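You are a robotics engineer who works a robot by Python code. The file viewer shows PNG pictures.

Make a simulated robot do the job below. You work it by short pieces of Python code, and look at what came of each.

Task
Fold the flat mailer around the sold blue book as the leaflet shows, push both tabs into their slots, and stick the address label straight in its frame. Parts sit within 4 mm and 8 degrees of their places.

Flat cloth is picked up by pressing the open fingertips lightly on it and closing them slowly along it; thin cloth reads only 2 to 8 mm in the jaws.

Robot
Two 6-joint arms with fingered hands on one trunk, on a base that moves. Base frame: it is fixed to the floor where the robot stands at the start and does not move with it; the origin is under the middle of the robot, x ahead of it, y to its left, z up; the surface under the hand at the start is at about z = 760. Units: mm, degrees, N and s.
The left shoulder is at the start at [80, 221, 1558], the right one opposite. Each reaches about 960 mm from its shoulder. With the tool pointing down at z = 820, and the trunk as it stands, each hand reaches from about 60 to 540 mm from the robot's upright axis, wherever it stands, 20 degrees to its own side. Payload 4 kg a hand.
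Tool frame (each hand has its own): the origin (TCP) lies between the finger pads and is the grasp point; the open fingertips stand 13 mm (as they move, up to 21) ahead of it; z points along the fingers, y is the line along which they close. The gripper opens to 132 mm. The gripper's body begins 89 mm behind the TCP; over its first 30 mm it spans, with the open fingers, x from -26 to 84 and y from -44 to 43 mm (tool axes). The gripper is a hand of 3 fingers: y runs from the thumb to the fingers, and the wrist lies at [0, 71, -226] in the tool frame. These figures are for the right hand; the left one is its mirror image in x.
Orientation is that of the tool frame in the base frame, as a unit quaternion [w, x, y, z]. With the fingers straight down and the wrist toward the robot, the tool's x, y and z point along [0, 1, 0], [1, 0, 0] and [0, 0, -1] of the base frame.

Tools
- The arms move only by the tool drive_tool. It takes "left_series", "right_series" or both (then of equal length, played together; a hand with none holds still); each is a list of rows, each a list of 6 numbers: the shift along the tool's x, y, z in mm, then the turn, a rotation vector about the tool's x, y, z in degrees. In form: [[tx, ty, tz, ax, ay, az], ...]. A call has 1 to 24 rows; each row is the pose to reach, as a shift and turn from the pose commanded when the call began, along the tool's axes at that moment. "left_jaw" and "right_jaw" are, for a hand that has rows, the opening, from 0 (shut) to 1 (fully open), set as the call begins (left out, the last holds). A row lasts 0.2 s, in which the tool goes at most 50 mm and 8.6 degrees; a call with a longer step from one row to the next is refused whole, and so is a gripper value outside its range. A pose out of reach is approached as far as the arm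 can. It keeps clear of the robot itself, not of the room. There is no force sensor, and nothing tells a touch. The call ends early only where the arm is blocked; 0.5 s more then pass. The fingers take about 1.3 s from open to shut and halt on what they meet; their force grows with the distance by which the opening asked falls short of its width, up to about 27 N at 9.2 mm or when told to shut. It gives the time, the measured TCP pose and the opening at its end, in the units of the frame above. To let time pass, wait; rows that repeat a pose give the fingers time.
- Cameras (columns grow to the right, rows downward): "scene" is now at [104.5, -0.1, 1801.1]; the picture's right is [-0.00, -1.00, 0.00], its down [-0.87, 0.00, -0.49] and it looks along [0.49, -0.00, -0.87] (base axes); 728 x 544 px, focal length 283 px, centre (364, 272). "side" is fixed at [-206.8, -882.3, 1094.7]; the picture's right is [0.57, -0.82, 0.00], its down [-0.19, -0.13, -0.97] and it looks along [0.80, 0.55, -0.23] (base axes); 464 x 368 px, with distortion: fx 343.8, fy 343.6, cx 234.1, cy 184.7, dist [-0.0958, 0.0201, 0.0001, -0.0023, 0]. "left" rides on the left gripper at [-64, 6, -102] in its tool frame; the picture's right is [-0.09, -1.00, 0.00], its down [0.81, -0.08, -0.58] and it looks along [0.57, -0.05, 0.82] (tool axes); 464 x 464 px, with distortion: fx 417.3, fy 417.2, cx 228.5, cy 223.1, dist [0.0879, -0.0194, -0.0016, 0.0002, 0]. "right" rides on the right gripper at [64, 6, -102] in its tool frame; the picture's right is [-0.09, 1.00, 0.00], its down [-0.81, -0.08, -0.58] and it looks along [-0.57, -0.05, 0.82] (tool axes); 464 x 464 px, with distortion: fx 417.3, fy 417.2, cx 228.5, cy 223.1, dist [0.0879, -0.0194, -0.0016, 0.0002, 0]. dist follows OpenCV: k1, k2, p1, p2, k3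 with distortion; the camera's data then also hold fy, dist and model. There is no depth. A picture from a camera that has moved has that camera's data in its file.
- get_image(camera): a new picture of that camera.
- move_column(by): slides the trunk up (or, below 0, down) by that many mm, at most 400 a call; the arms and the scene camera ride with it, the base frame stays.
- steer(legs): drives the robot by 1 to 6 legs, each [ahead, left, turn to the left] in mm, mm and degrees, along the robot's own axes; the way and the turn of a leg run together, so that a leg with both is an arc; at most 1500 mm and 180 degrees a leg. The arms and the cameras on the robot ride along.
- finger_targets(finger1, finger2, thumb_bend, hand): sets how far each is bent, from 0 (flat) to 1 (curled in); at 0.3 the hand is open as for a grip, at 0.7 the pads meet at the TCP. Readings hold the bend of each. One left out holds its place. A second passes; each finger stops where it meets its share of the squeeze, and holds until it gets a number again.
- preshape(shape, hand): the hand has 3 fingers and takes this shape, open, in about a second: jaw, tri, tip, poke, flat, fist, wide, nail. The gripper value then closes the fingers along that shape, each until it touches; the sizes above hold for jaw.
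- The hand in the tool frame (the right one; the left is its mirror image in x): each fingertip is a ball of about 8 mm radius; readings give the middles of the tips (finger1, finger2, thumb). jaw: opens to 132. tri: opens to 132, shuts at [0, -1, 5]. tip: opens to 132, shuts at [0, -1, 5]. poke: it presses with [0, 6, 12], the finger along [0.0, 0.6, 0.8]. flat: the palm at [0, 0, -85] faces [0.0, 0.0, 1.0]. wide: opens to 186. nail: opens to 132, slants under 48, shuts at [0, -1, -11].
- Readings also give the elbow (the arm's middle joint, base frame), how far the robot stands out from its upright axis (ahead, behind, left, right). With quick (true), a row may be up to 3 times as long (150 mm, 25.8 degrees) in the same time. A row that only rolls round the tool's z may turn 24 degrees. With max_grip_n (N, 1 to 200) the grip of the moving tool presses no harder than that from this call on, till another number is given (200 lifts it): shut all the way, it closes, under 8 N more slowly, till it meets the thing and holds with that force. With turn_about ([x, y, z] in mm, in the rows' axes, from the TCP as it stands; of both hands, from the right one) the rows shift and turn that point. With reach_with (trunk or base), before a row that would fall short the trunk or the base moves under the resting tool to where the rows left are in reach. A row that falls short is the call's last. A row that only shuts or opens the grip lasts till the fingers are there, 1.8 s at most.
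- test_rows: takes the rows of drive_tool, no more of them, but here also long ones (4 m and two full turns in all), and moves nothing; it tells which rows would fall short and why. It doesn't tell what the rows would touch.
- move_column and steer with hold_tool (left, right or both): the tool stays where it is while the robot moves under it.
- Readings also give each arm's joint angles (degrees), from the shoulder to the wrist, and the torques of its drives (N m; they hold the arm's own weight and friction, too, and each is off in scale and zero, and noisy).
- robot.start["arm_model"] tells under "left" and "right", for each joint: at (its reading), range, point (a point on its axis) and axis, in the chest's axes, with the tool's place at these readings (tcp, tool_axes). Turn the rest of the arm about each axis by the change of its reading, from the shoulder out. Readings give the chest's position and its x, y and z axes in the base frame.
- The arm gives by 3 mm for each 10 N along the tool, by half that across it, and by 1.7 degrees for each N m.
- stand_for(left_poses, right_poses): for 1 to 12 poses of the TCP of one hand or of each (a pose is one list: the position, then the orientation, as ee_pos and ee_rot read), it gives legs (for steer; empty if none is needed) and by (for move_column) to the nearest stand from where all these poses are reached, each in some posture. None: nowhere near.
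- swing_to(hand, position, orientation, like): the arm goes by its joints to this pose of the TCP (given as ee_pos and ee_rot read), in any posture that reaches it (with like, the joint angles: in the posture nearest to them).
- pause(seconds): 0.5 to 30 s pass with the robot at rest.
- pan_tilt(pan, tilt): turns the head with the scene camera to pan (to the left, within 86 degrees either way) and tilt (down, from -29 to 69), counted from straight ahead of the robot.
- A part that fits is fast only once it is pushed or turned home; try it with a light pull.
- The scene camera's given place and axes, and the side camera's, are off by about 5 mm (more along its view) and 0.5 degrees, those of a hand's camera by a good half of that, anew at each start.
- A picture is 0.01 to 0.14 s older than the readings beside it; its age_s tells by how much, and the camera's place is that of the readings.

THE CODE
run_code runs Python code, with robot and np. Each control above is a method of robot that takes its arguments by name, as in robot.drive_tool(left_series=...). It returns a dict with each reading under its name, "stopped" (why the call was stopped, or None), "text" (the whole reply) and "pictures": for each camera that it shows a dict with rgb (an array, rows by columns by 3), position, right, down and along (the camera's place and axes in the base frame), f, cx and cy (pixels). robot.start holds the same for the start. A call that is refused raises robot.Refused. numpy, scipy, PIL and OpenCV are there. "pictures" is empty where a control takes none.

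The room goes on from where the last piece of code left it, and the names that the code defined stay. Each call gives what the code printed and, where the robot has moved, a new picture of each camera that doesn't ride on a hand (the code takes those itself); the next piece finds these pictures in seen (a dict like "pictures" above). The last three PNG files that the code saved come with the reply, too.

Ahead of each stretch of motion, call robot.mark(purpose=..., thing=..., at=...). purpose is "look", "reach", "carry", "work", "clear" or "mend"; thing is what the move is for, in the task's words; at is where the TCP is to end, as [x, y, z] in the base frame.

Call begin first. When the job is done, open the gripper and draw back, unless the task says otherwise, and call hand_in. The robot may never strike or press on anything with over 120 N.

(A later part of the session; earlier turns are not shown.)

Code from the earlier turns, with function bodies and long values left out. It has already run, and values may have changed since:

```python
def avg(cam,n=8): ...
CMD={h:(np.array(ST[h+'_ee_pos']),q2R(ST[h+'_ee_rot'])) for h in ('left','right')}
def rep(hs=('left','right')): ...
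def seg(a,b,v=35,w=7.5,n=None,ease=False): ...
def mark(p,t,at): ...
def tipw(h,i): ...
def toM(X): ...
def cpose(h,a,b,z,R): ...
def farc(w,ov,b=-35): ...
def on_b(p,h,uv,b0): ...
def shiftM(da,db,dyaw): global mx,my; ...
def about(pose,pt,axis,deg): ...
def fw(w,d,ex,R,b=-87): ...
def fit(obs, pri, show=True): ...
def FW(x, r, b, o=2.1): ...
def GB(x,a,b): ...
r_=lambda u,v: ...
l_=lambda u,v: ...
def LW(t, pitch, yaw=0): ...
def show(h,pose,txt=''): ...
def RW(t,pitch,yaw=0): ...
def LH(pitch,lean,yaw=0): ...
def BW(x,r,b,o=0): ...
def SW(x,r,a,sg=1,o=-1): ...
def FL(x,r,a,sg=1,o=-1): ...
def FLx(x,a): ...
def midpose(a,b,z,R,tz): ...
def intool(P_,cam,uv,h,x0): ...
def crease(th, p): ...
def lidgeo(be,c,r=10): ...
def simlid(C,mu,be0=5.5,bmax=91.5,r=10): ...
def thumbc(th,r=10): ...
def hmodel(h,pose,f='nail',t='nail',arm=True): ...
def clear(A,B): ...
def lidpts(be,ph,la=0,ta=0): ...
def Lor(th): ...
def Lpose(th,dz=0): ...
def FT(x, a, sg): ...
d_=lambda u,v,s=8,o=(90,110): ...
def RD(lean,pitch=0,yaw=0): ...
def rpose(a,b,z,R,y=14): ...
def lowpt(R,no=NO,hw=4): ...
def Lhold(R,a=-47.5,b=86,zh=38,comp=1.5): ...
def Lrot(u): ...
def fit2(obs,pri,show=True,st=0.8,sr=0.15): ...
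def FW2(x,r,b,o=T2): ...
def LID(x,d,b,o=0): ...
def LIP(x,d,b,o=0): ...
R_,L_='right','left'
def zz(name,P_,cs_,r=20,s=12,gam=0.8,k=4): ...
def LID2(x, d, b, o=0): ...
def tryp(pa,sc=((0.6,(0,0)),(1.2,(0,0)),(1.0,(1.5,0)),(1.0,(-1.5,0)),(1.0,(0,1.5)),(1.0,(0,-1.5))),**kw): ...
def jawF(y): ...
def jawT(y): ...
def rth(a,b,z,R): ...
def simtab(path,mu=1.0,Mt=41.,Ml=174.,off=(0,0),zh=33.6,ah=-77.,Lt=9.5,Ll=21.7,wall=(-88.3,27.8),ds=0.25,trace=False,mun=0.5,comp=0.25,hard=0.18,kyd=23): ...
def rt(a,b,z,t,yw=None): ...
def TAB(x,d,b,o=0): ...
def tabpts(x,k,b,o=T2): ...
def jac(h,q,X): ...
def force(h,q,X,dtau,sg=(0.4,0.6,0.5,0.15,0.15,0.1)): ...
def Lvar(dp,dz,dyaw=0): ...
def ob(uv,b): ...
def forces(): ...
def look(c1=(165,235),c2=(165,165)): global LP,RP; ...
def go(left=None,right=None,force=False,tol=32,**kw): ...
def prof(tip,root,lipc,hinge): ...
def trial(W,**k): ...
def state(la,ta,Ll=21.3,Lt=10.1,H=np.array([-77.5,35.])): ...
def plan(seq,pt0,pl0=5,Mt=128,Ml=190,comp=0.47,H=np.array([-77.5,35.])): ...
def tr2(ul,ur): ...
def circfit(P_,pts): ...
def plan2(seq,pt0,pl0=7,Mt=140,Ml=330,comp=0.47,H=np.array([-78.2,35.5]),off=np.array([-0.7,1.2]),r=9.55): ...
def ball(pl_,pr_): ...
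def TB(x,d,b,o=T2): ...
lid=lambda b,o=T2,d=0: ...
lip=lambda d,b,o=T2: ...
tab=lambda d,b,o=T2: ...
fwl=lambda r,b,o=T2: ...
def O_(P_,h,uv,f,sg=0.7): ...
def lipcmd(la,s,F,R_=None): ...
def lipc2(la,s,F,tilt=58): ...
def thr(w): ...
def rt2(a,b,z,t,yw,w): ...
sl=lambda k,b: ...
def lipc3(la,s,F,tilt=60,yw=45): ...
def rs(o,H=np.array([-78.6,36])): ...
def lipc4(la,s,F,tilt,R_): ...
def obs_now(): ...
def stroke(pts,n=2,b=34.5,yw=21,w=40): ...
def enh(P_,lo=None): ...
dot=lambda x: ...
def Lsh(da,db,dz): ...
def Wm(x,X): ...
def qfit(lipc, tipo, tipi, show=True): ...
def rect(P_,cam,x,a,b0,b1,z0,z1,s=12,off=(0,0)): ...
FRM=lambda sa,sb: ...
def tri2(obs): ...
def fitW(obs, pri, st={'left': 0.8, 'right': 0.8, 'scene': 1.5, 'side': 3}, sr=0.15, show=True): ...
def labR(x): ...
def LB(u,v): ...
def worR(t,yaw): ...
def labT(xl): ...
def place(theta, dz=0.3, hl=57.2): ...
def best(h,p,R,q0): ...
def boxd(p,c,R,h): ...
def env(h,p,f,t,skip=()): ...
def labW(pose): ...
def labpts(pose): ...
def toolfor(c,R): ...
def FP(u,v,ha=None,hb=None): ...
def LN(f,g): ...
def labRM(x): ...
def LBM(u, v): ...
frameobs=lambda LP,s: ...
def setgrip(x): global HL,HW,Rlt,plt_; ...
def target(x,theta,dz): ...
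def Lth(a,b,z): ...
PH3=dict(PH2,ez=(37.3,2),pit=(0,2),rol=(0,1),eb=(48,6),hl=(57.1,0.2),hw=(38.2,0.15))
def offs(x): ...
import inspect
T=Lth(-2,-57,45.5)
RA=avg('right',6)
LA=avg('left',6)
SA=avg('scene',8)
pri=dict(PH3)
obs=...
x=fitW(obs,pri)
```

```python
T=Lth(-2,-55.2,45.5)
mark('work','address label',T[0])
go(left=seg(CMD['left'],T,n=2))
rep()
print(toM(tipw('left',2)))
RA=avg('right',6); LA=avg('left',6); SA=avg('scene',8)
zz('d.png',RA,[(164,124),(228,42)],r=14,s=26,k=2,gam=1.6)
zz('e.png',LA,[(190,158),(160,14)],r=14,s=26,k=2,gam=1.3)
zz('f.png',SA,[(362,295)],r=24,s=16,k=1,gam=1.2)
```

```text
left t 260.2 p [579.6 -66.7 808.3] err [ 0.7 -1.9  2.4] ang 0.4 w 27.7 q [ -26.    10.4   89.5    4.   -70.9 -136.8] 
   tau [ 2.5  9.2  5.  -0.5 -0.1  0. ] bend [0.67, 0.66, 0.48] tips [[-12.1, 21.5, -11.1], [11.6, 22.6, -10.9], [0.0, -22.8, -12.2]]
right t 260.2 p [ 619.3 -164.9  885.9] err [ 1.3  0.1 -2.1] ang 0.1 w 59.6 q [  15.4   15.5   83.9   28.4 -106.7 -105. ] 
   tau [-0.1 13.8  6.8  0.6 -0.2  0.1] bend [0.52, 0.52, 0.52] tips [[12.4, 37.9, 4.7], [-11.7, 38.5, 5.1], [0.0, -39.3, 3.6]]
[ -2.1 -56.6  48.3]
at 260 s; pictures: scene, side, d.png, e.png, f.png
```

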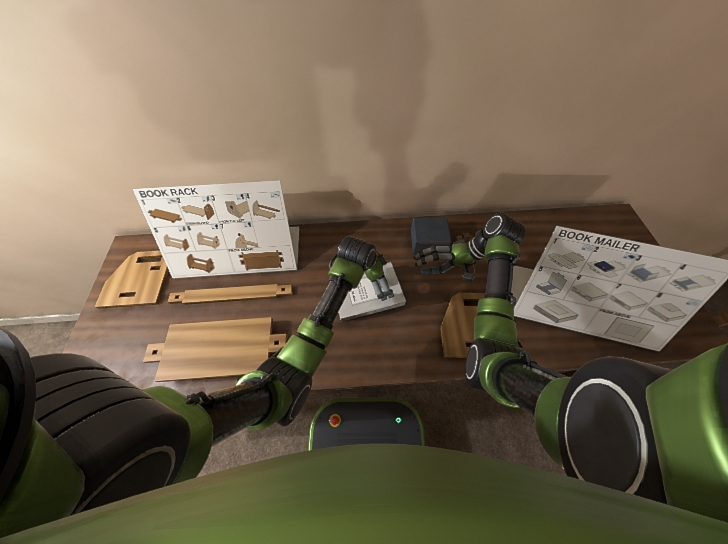

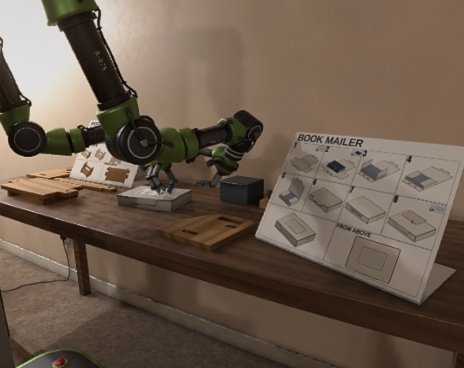

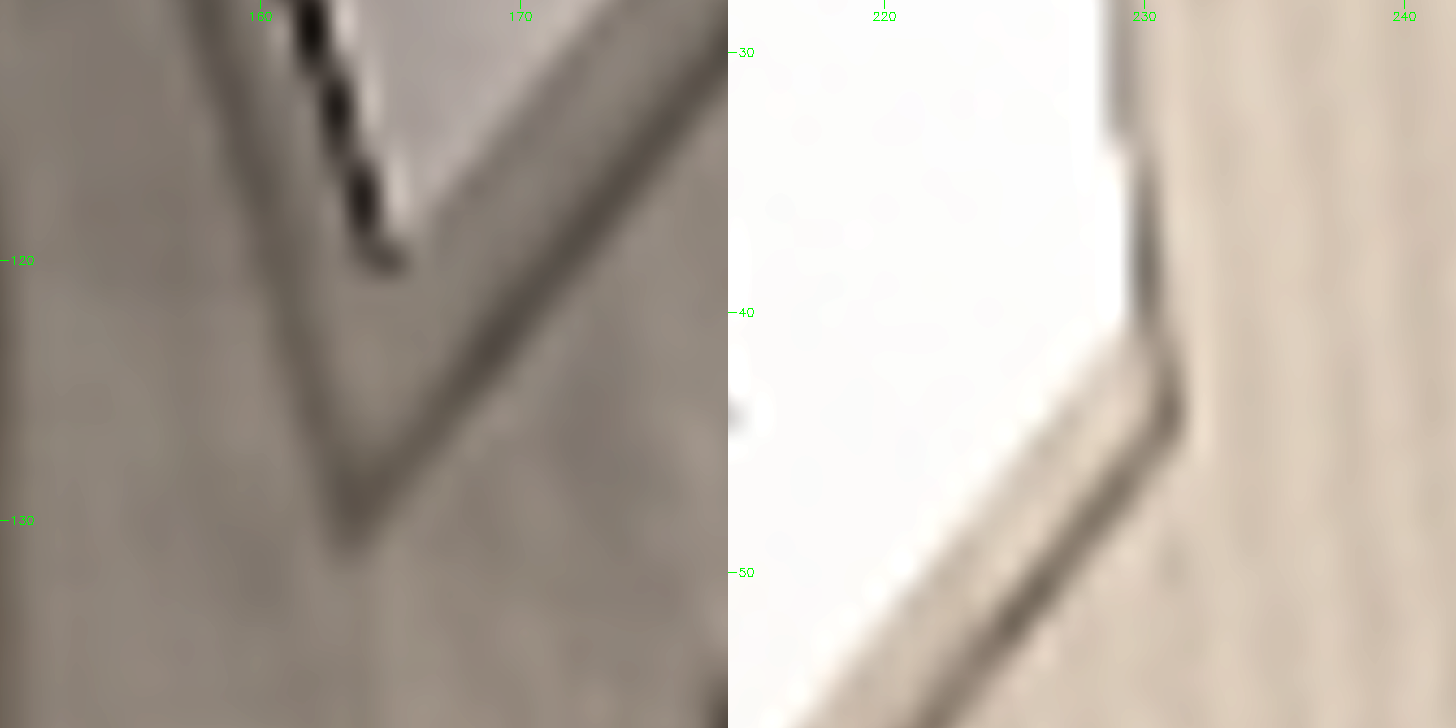

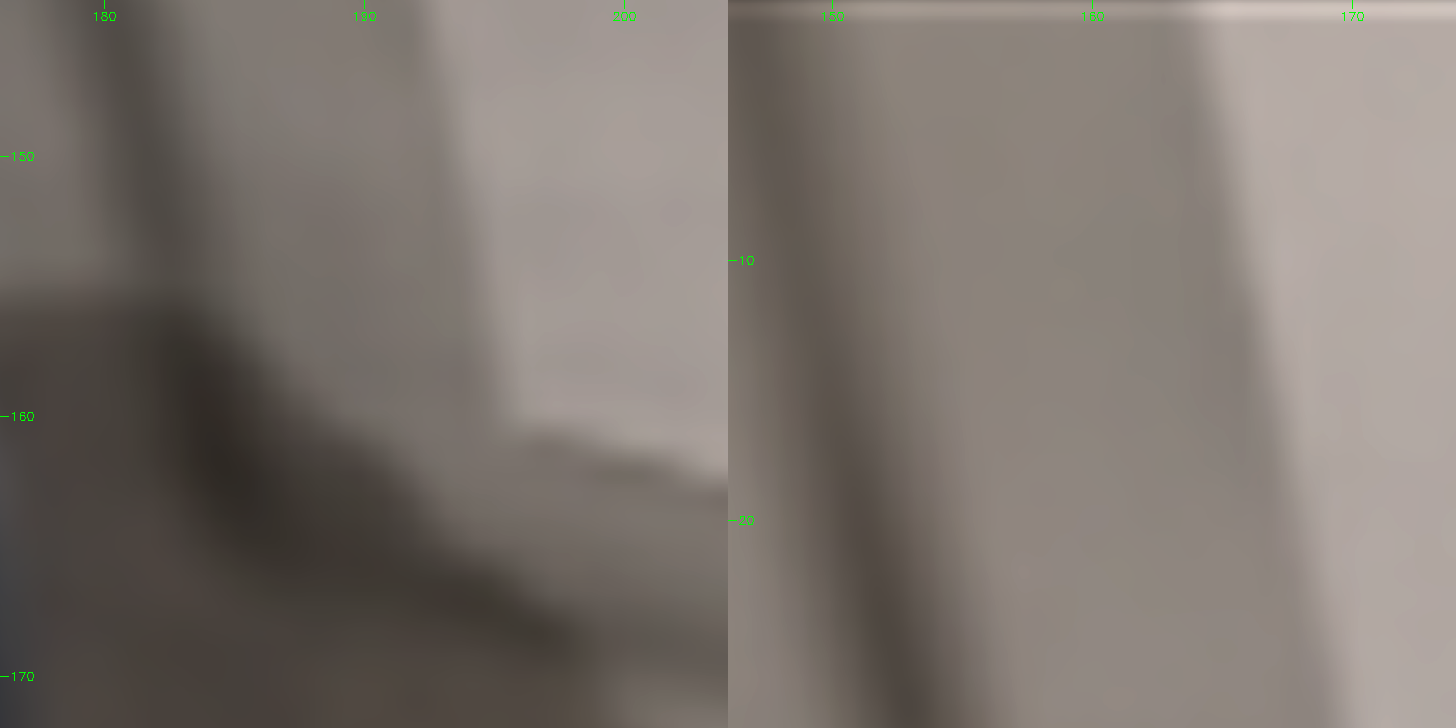

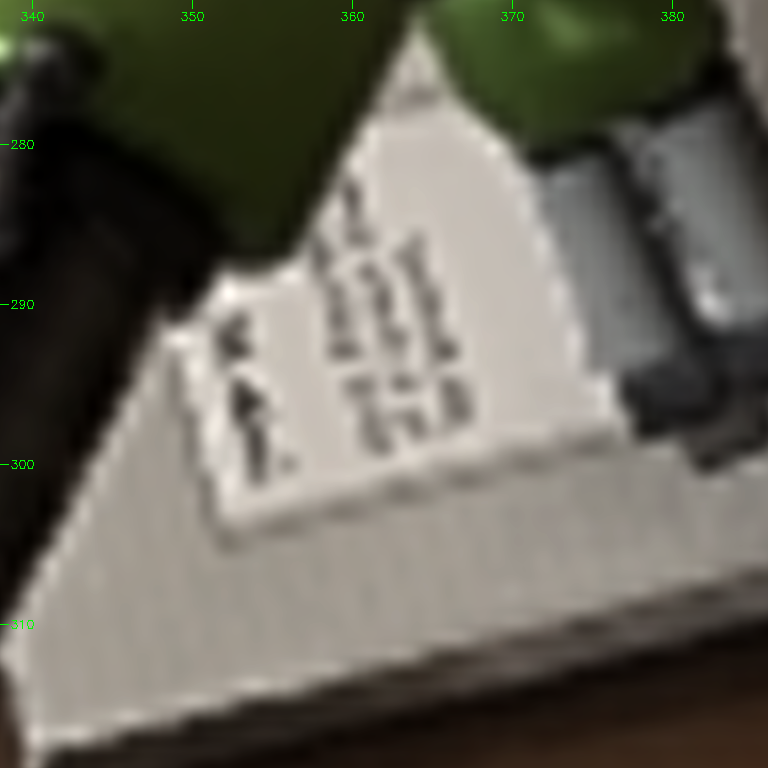

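```python
wps=[Lth(-2,-58,50),Lth(-2,-57,56),Lth(-2,-40,61),Lth(-2,-14,60),Lth(-2,-1.5,56),Lth(-2,0,51.5),Lth(-2,0,48.5),Lth(-2,0,46),Lth(-2,0,43.5),Lth(-2,0,41.5),Lth(-2,0,41.5),Lth(-2,0,41.5)]
mark('work','address label',wps[-1][0])
go(left=wps)
rep()
print(toM(tipw('left',2)), toM(tipw('left',0)), toM(tipw('left',1)))
forces()
look((200,160),(190,60))
```

```text
left t 263.2 p [566.2 -11.8 805.3] err [ 1.9 -0.3  3.4] ang 0.6 w 27.6 q [ -20.1    5.1   95.6    6.8  -72.3 -142.8] 
   tau [ 1.9  7.1  3.3 -0.4  0.1  0.1] bend [0.67, 0.66, 0.48] tips [[-12.1, 21.5, -11.1], [11.6, 22.6, -10.9], [-0.2, -21.2, -13.0]]
right t 263.2 p [ 619.1 -164.5  886. ] err [ 1.1  0.5 -2. ] ang 0.1 w 59.6 q [  15.4   15.6   83.8   28.4 -106.7 -105. ] 
   tau [-0.1 14.5  6.6  0.6 -0.2  0.1] bend [0.52, 0.52, 0.52] tips [[12.4, 37.9, 4.7], [-11.7, 38.5, 5.1], [0.0, -39.3, 3.6]]
[-1.7  0.5 46.5] [-41.8  17.8  54.4] [-43.6  -4.1  63.5]
force on the hand (a,b,z) [-0.9  2.  -7.5] resid [-1.2  4.7 -3.3 -0.3 -0.3 -0.1]
force on the hand (a,b,z) [-1.1 -0.1  5.5] resid [-0.8  4.5 -2.4 -0.2 -0.5 -0.1]
at 263 s; pictures: scene, side, a.png, b.png
```

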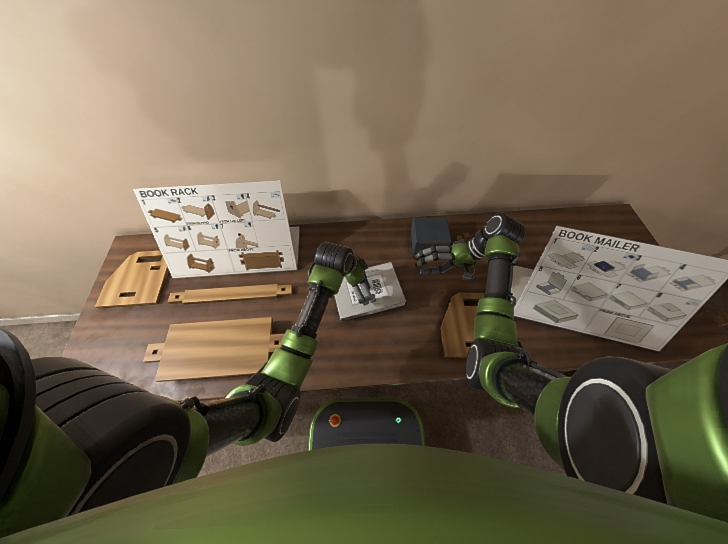

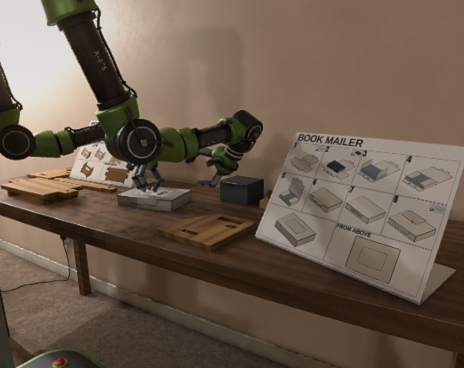

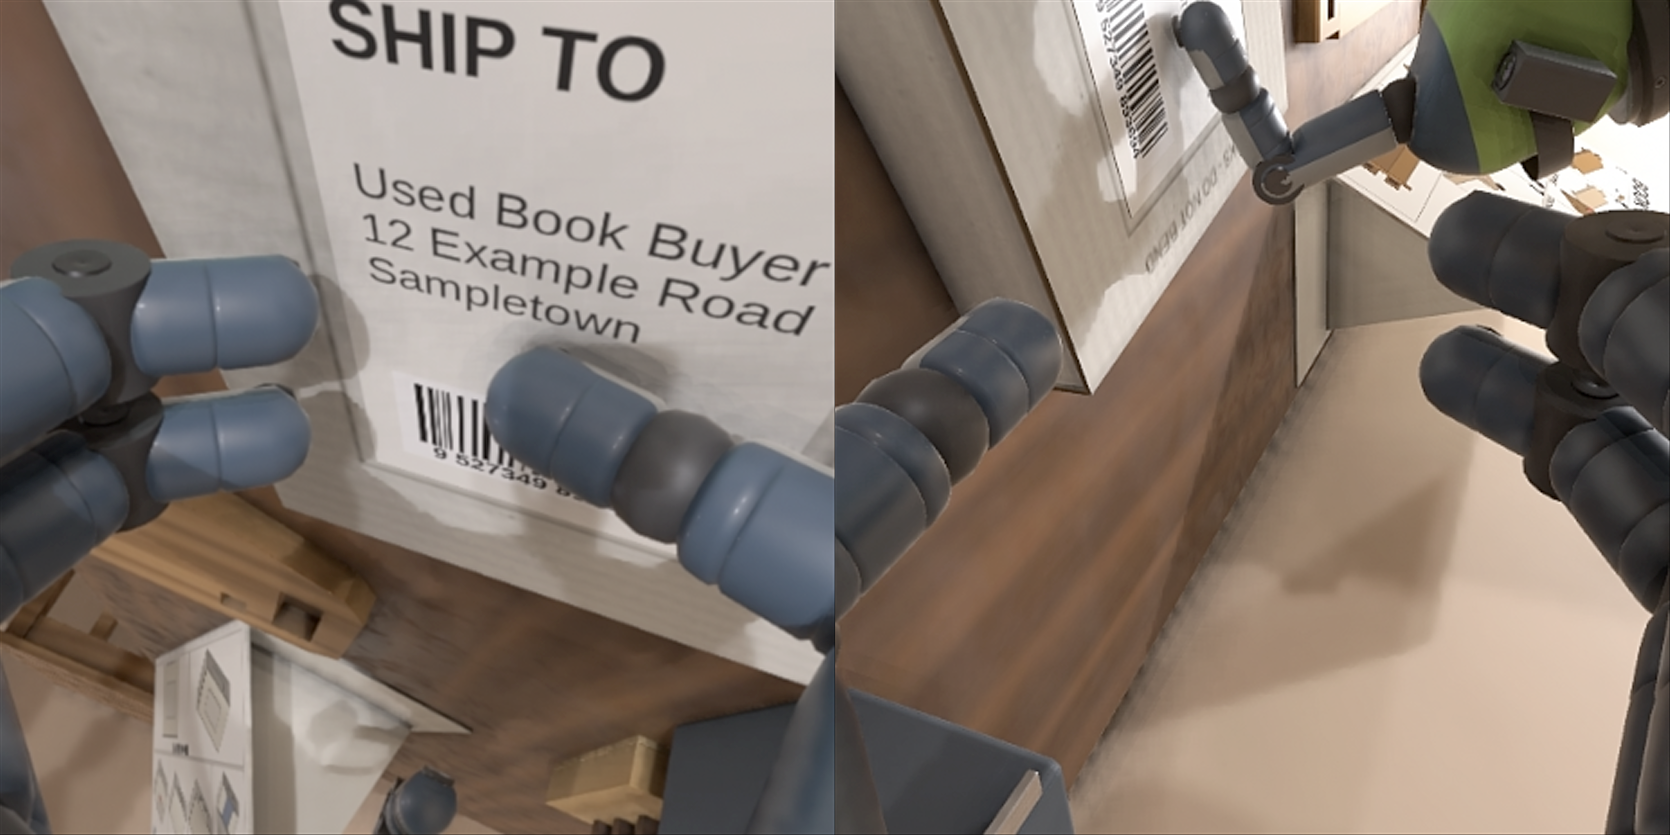

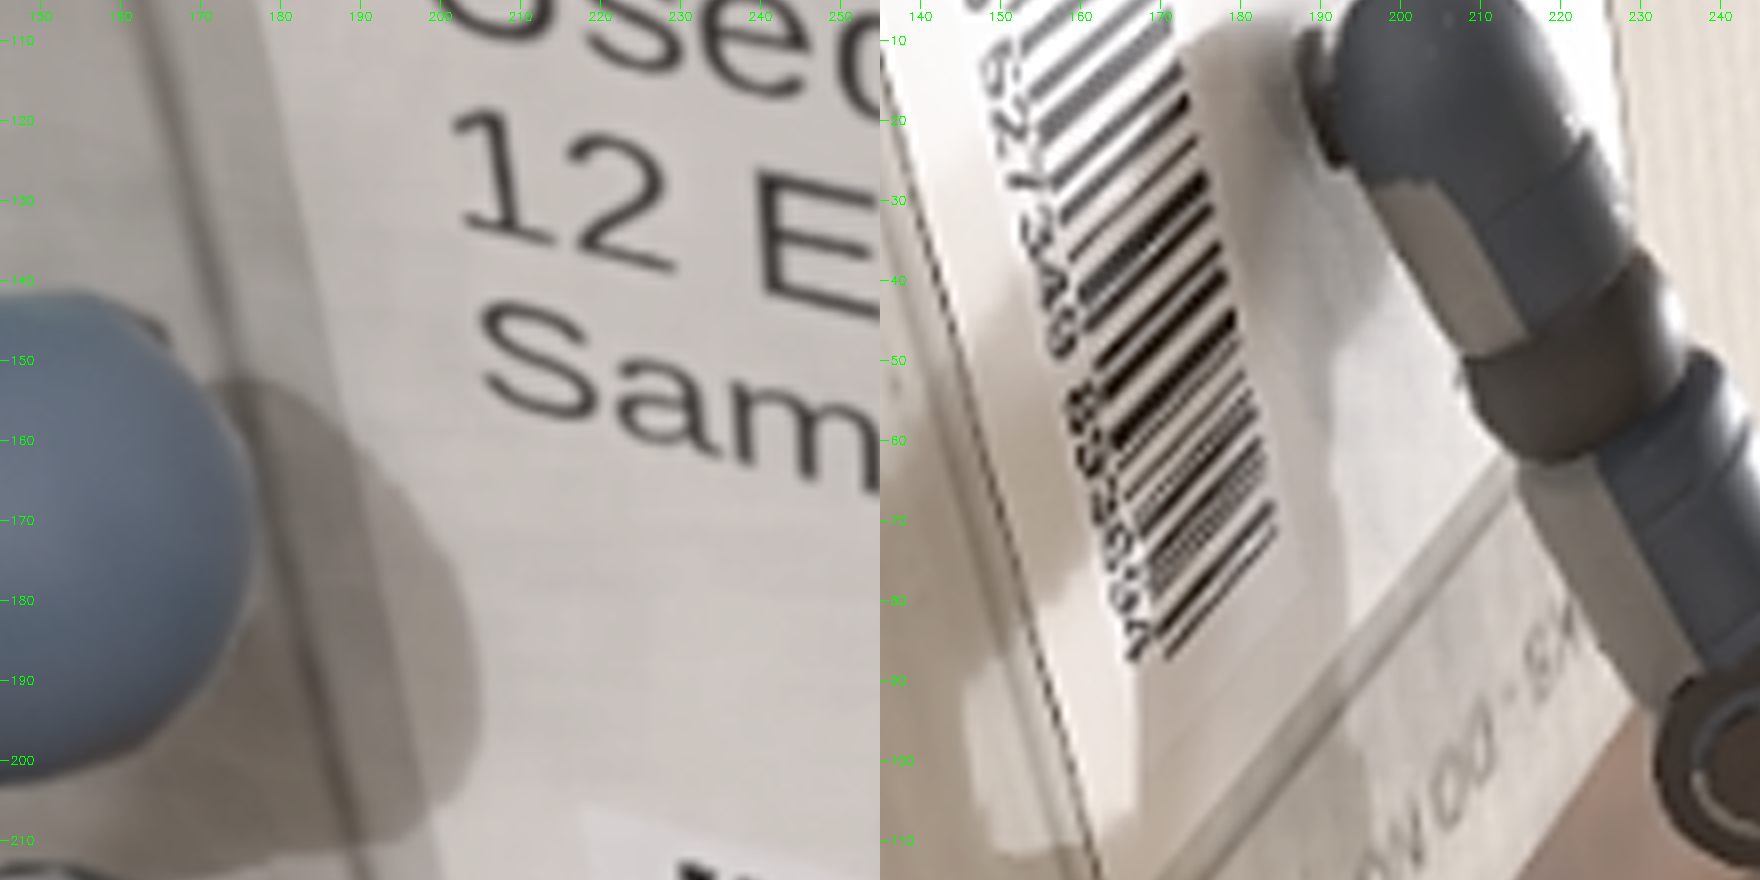

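```python
DA=avg('side',10); SA=avg('scene',10)
zz('d.png',DA,[(415,218)],r=36,s=13,k=1,gam=0.7)
zz('e.png',SA,[(668,305)],r=36,s=13,k=1,gam=0.9)
```

```text
at 263 s; pictures: d.png, e.png
```

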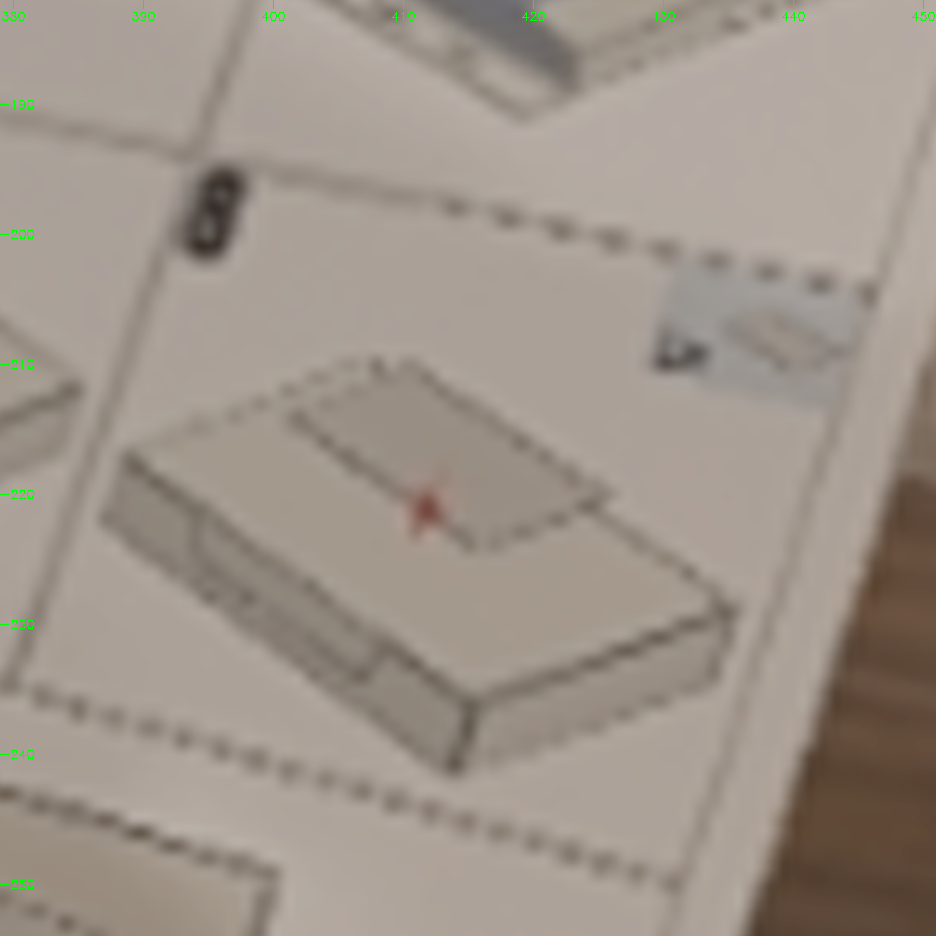

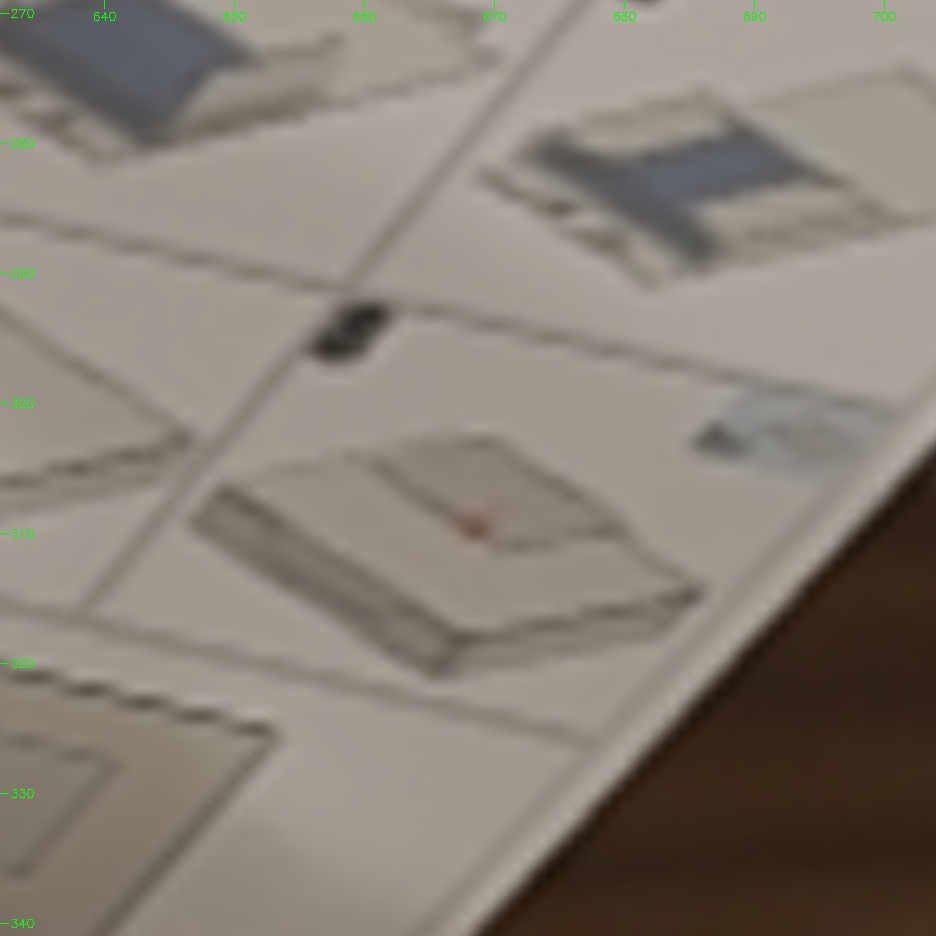

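```python
def dab(b,z=40.5): return [Lth(-2,b,52),Lth(-2,b,48),Lth(-2,b,44),Lth(-2,b,z),Lth(-2,b,z),Lth(-2,b,45),Lth(-2,b,51)]
wps=[Lth(-2,0,39),Lth(-2,0,39),Lth(-2,0,45),Lth(-2,0,51),Lth(-2,8,58),Lth(-2,32,58)]+dab(40)+[Lth(-2,32,58),Lth(-2,0,61),Lth(-2,-32,58)]+dab(-40)[:5]
print(len(wps))
mark('work','address label',wps[-1][0])
go(left=wps)
rep()
print(toM(tipw('left',2)), toM(tipw('left',0)), toM(tipw('left',1)))
forces()
look((220,210),(170,100))
```

```text
21
left t 268.1 p [576.1 -51.5 804.7] err [ 1.2 -1.4  3.8] ang 0.6 w 27.3 q [ -24.4    8.8   90.9    4.7  -70.9 -138.4] 
   tau [ 2.1  7.2  3.5 -0.5 -0.2  0. ] bend [0.67, 0.66, 0.48] tips [[-12.1, 21.5, -11.1], [11.6, 22.6, -10.9], [-0.4, -20.2, -14.0]]
right t 268.1 p [ 619.2 -164.7  885.9] err [ 1.2  0.3 -2.1] ang 0.1 w 59.6 q [  15.4   15.5   83.9   28.4 -106.7 -105. ] 
   tau [ 0.3 14.2  7.   0.6 -0.2  0.1] bend [0.52, 0.52, 0.52] tips [[12.4, 37.9, 4.7], [-11.7, 38.5, 5.1], [0.0, -39.3, 3.6]]
[ -3.2 -39.7  47. ] [-42.8 -23.1  53.7] [-44.5 -44.9  62.9]
force on the hand (a,b,z) [-0.5  2.4 -8. ] resid [-1.   4.2 -3.  -0.3 -0.3 -0. ]
force on the hand (a,b,z) [-0.3 -1.7  3.6] resid [-0.9  4.7 -2.6 -0.3 -0.5 -0.1]
at 268 s; pictures: scene, side, a.png, b.png
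```

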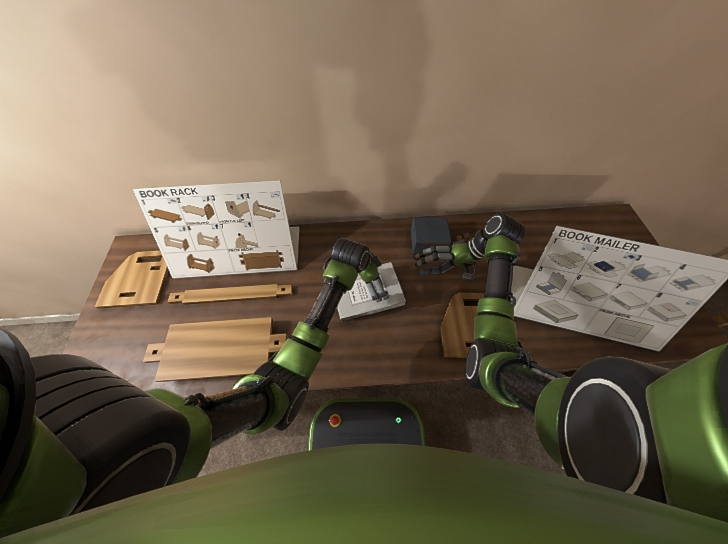

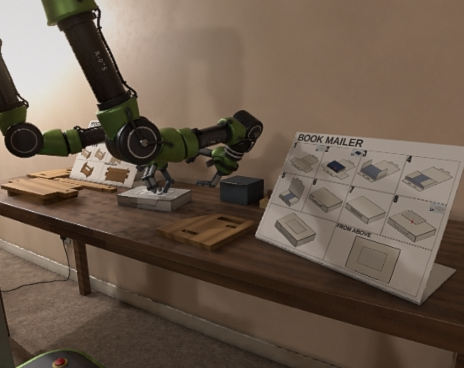

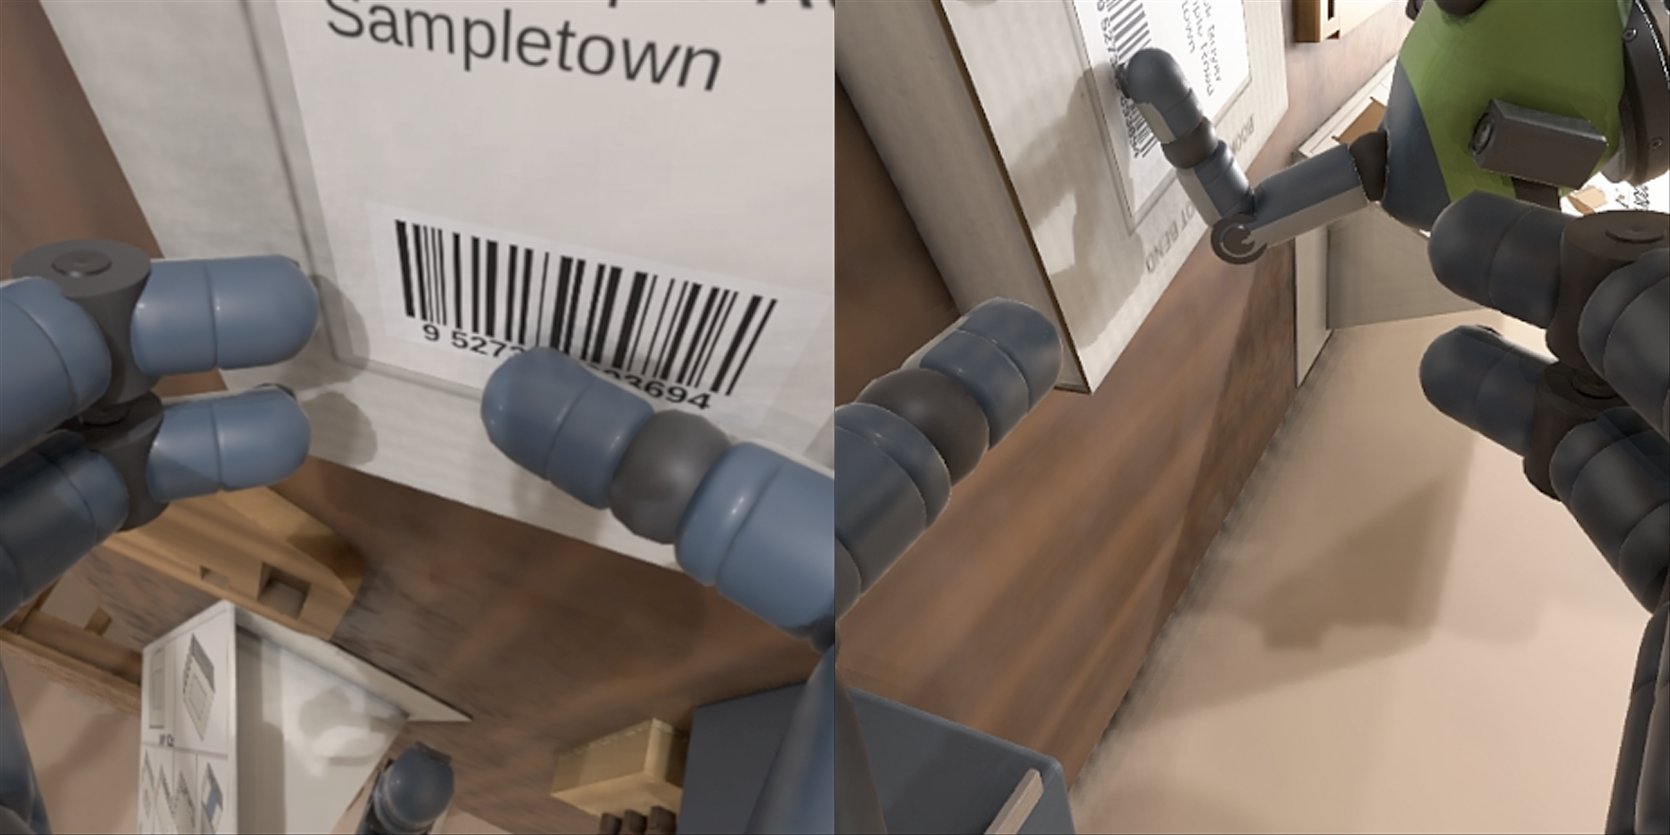

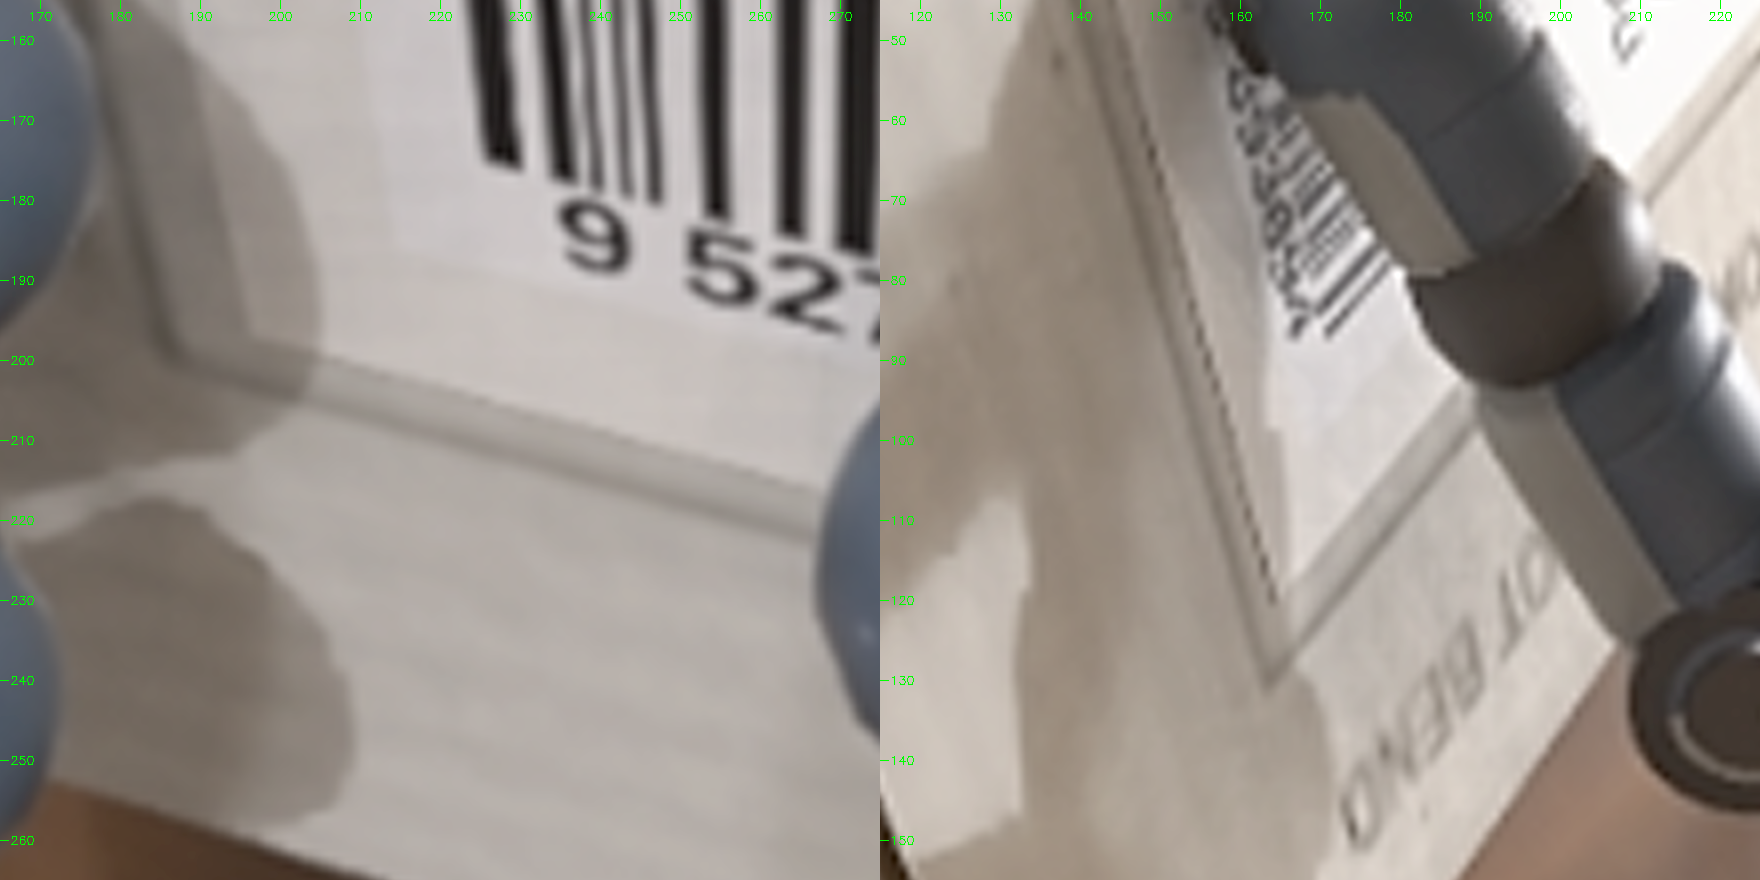

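```python
R0=RA
wps=[Lth(-2,-40,46),Lth(-2,-41,52),Lth(-2,-50,56),Lth(-2,-62,54)]
mark('reach','address label',wps[-1][0])
go(left=wps)
rep()
RA=avg('right',6); LA=avg('left',6)
zz('d.png',R0,[(160,112),(224,42)],r=20,s=20,k=2,gam=1.6)
zz('e.png',RA,[(160,112),(224,42)],r=20,s=20,k=2,gam=1.6)
```

```text
left t 269.5 p [580.9 -72.3 813.8] err [ 0.2 -1.  -0.6] ang 0.1 w 28.0 q [ -26.5   11.1   89.7    3.7  -72.3 -136.1] 
   tau [ 1.9 13.4  6.5  0.4  0.5  0.4] bend [0.67, 0.66, 0.48] tips [[-12.1, 21.5, -11.1], [11.6, 22.6, -10.9], [-0.2, -23.6, -10.5]]
right t 269.5 p [ 619.6 -164.8  885.8] err [ 1.6  0.2 -2.2] ang 0.3 w 59.6 q [  15.4   15.5   84.    28.4 -106.8 -105. ] 
   tau [-0.1 14.   7.   0.6 -0.2  0.1] bend [0.52, 0.52, 0.52] tips [[12.4, 37.9, 4.7], [-11.7, 38.5, 5.1], [0.0, -39.3, 3.6]]
at 269 s; pictures: scene, side, d.png, e.png
```

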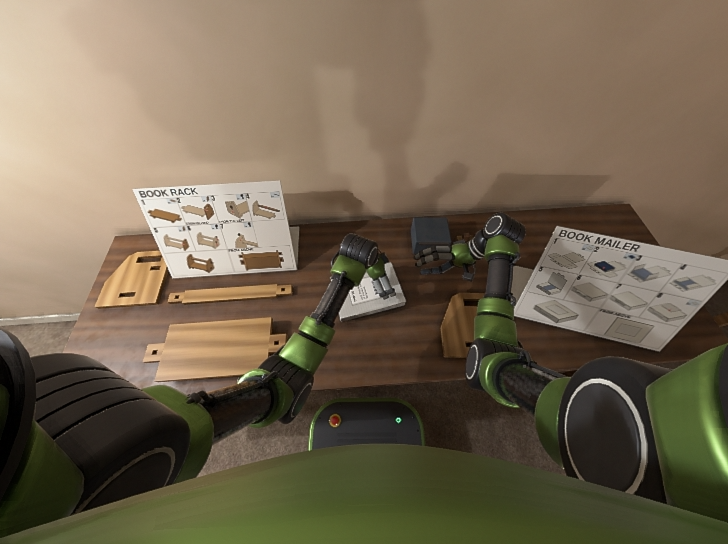

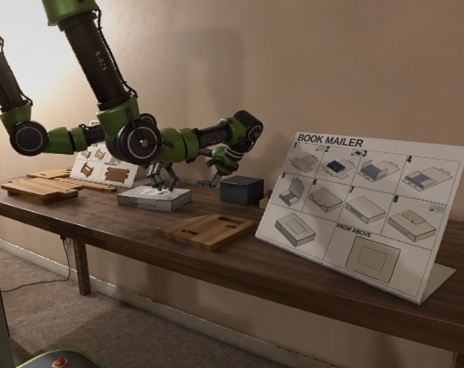

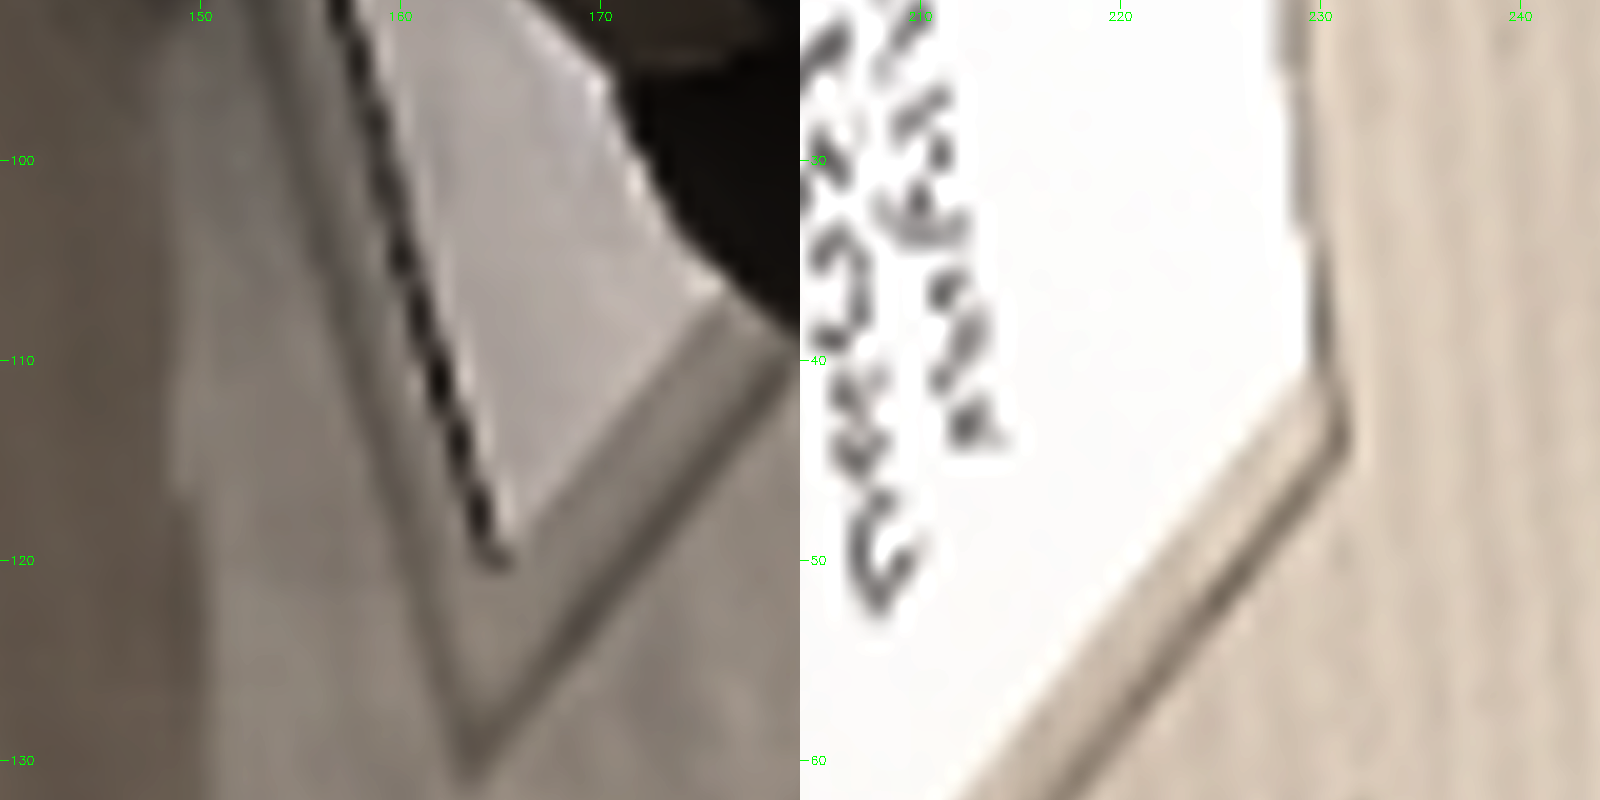

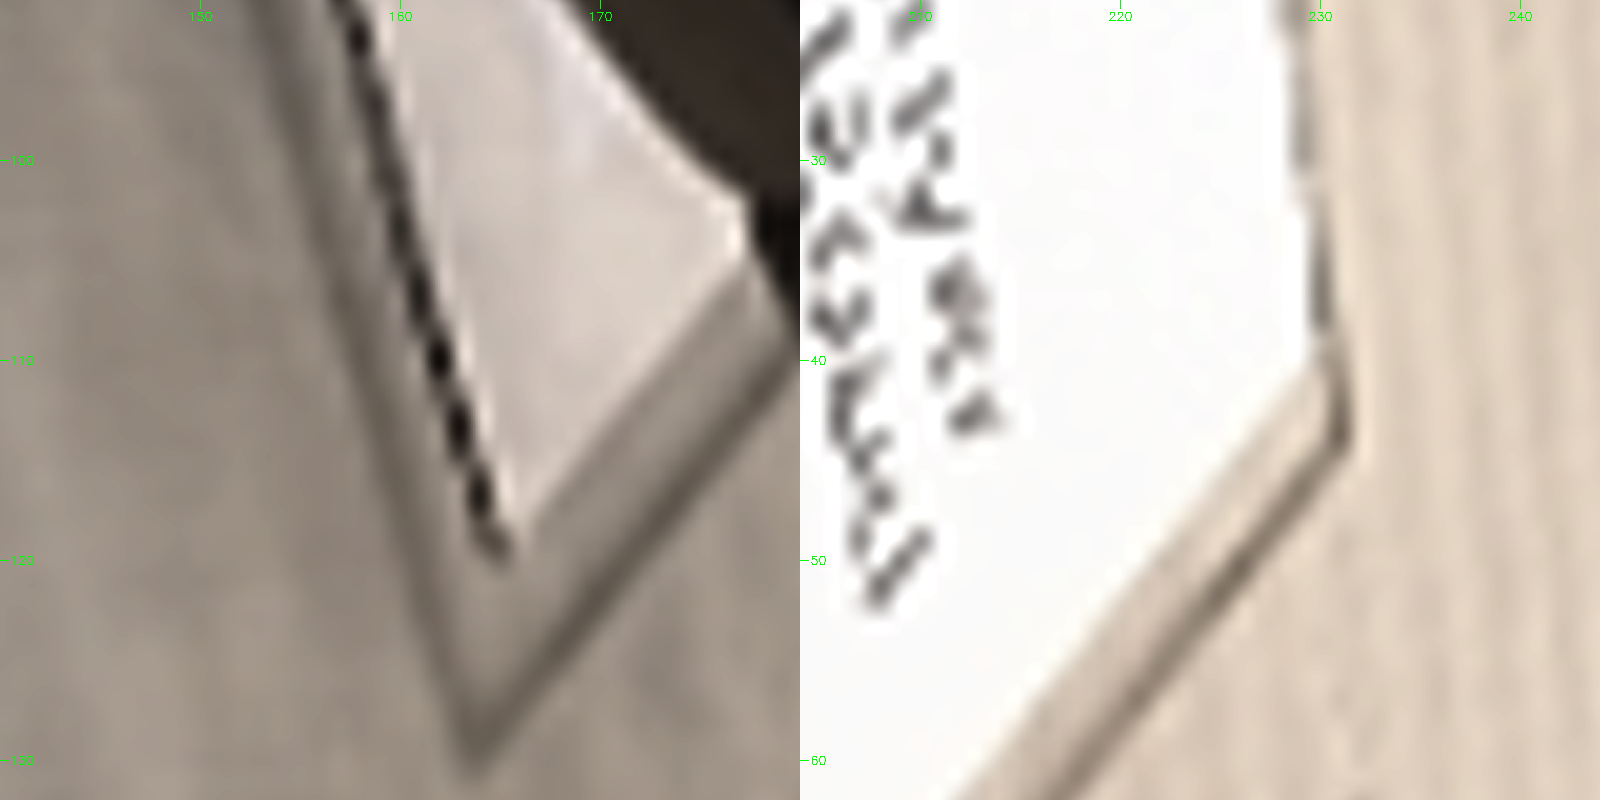

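```python
R1=RA
wps=[Lth(-2,-62,50),Lth(-2,-62,47),Lth(-2,-61.5,45.5),Lth(-2,-58.5,45.5),Lth(-2,-55.5,45.5),Lth(-2,-53,45.5)]
mark('work','address label',wps[-1][0])
go(left=wps)
rep(); print(toM(tipw('left',2))); forces()
RA=avg('right',6); LA=avg('left',6)
zz('e.png',RA,[(160,112),(148,62)],r=20,s=20,k=2,gam=1.3)
zz('f.png',LA,[(190,160),(310,190)],r=20,s=20,k=2,gam=1.0)
```

```text
left t 271.0 p [578.4 -66.3 807.7] err [ 0.1 -3.7  1.8] ang 0.3 w 28.1 q [ -25.9   10.2   89.6    4.1  -71.  -137. ] 
   tau [ 3.5  9.4  5.6 -0.4 -0.2  0. ] bend [0.67, 0.66, 0.48] tips [[-12.1, 21.5, -11.1], [11.6, 22.6, -10.9], [0.0, -23.2, -11.5]]
right t 271.0 p [ 619.5 -165.1  885.7] err [ 1.5 -0.1 -2.3] ang 0.3 w 59.6 q [  15.4   15.5   84.    28.4 -106.7 -105. ] 
   tau [ 0.  14.3  7.   0.6 -0.2  0.1] bend [0.52, 0.52, 0.52] tips [[12.4, 37.9, 4.7], [-11.7, 38.5, 5.1], [0.0, -39.3, 3.6]]
[ -3.  -56.3  46.9]
force on the hand (a,b,z) [-0.7  2.1 -7.9] resid [-1.1  4.4 -3.  -0.3 -0.3 -0. ]
force on the hand (a,b,z) [-0.  -4.9 -3.3] resid [-0.5  4.7 -2.9 -0.1 -0.5 -0.1]
at 271 s; pictures: scene, side, e.png, f.png
```

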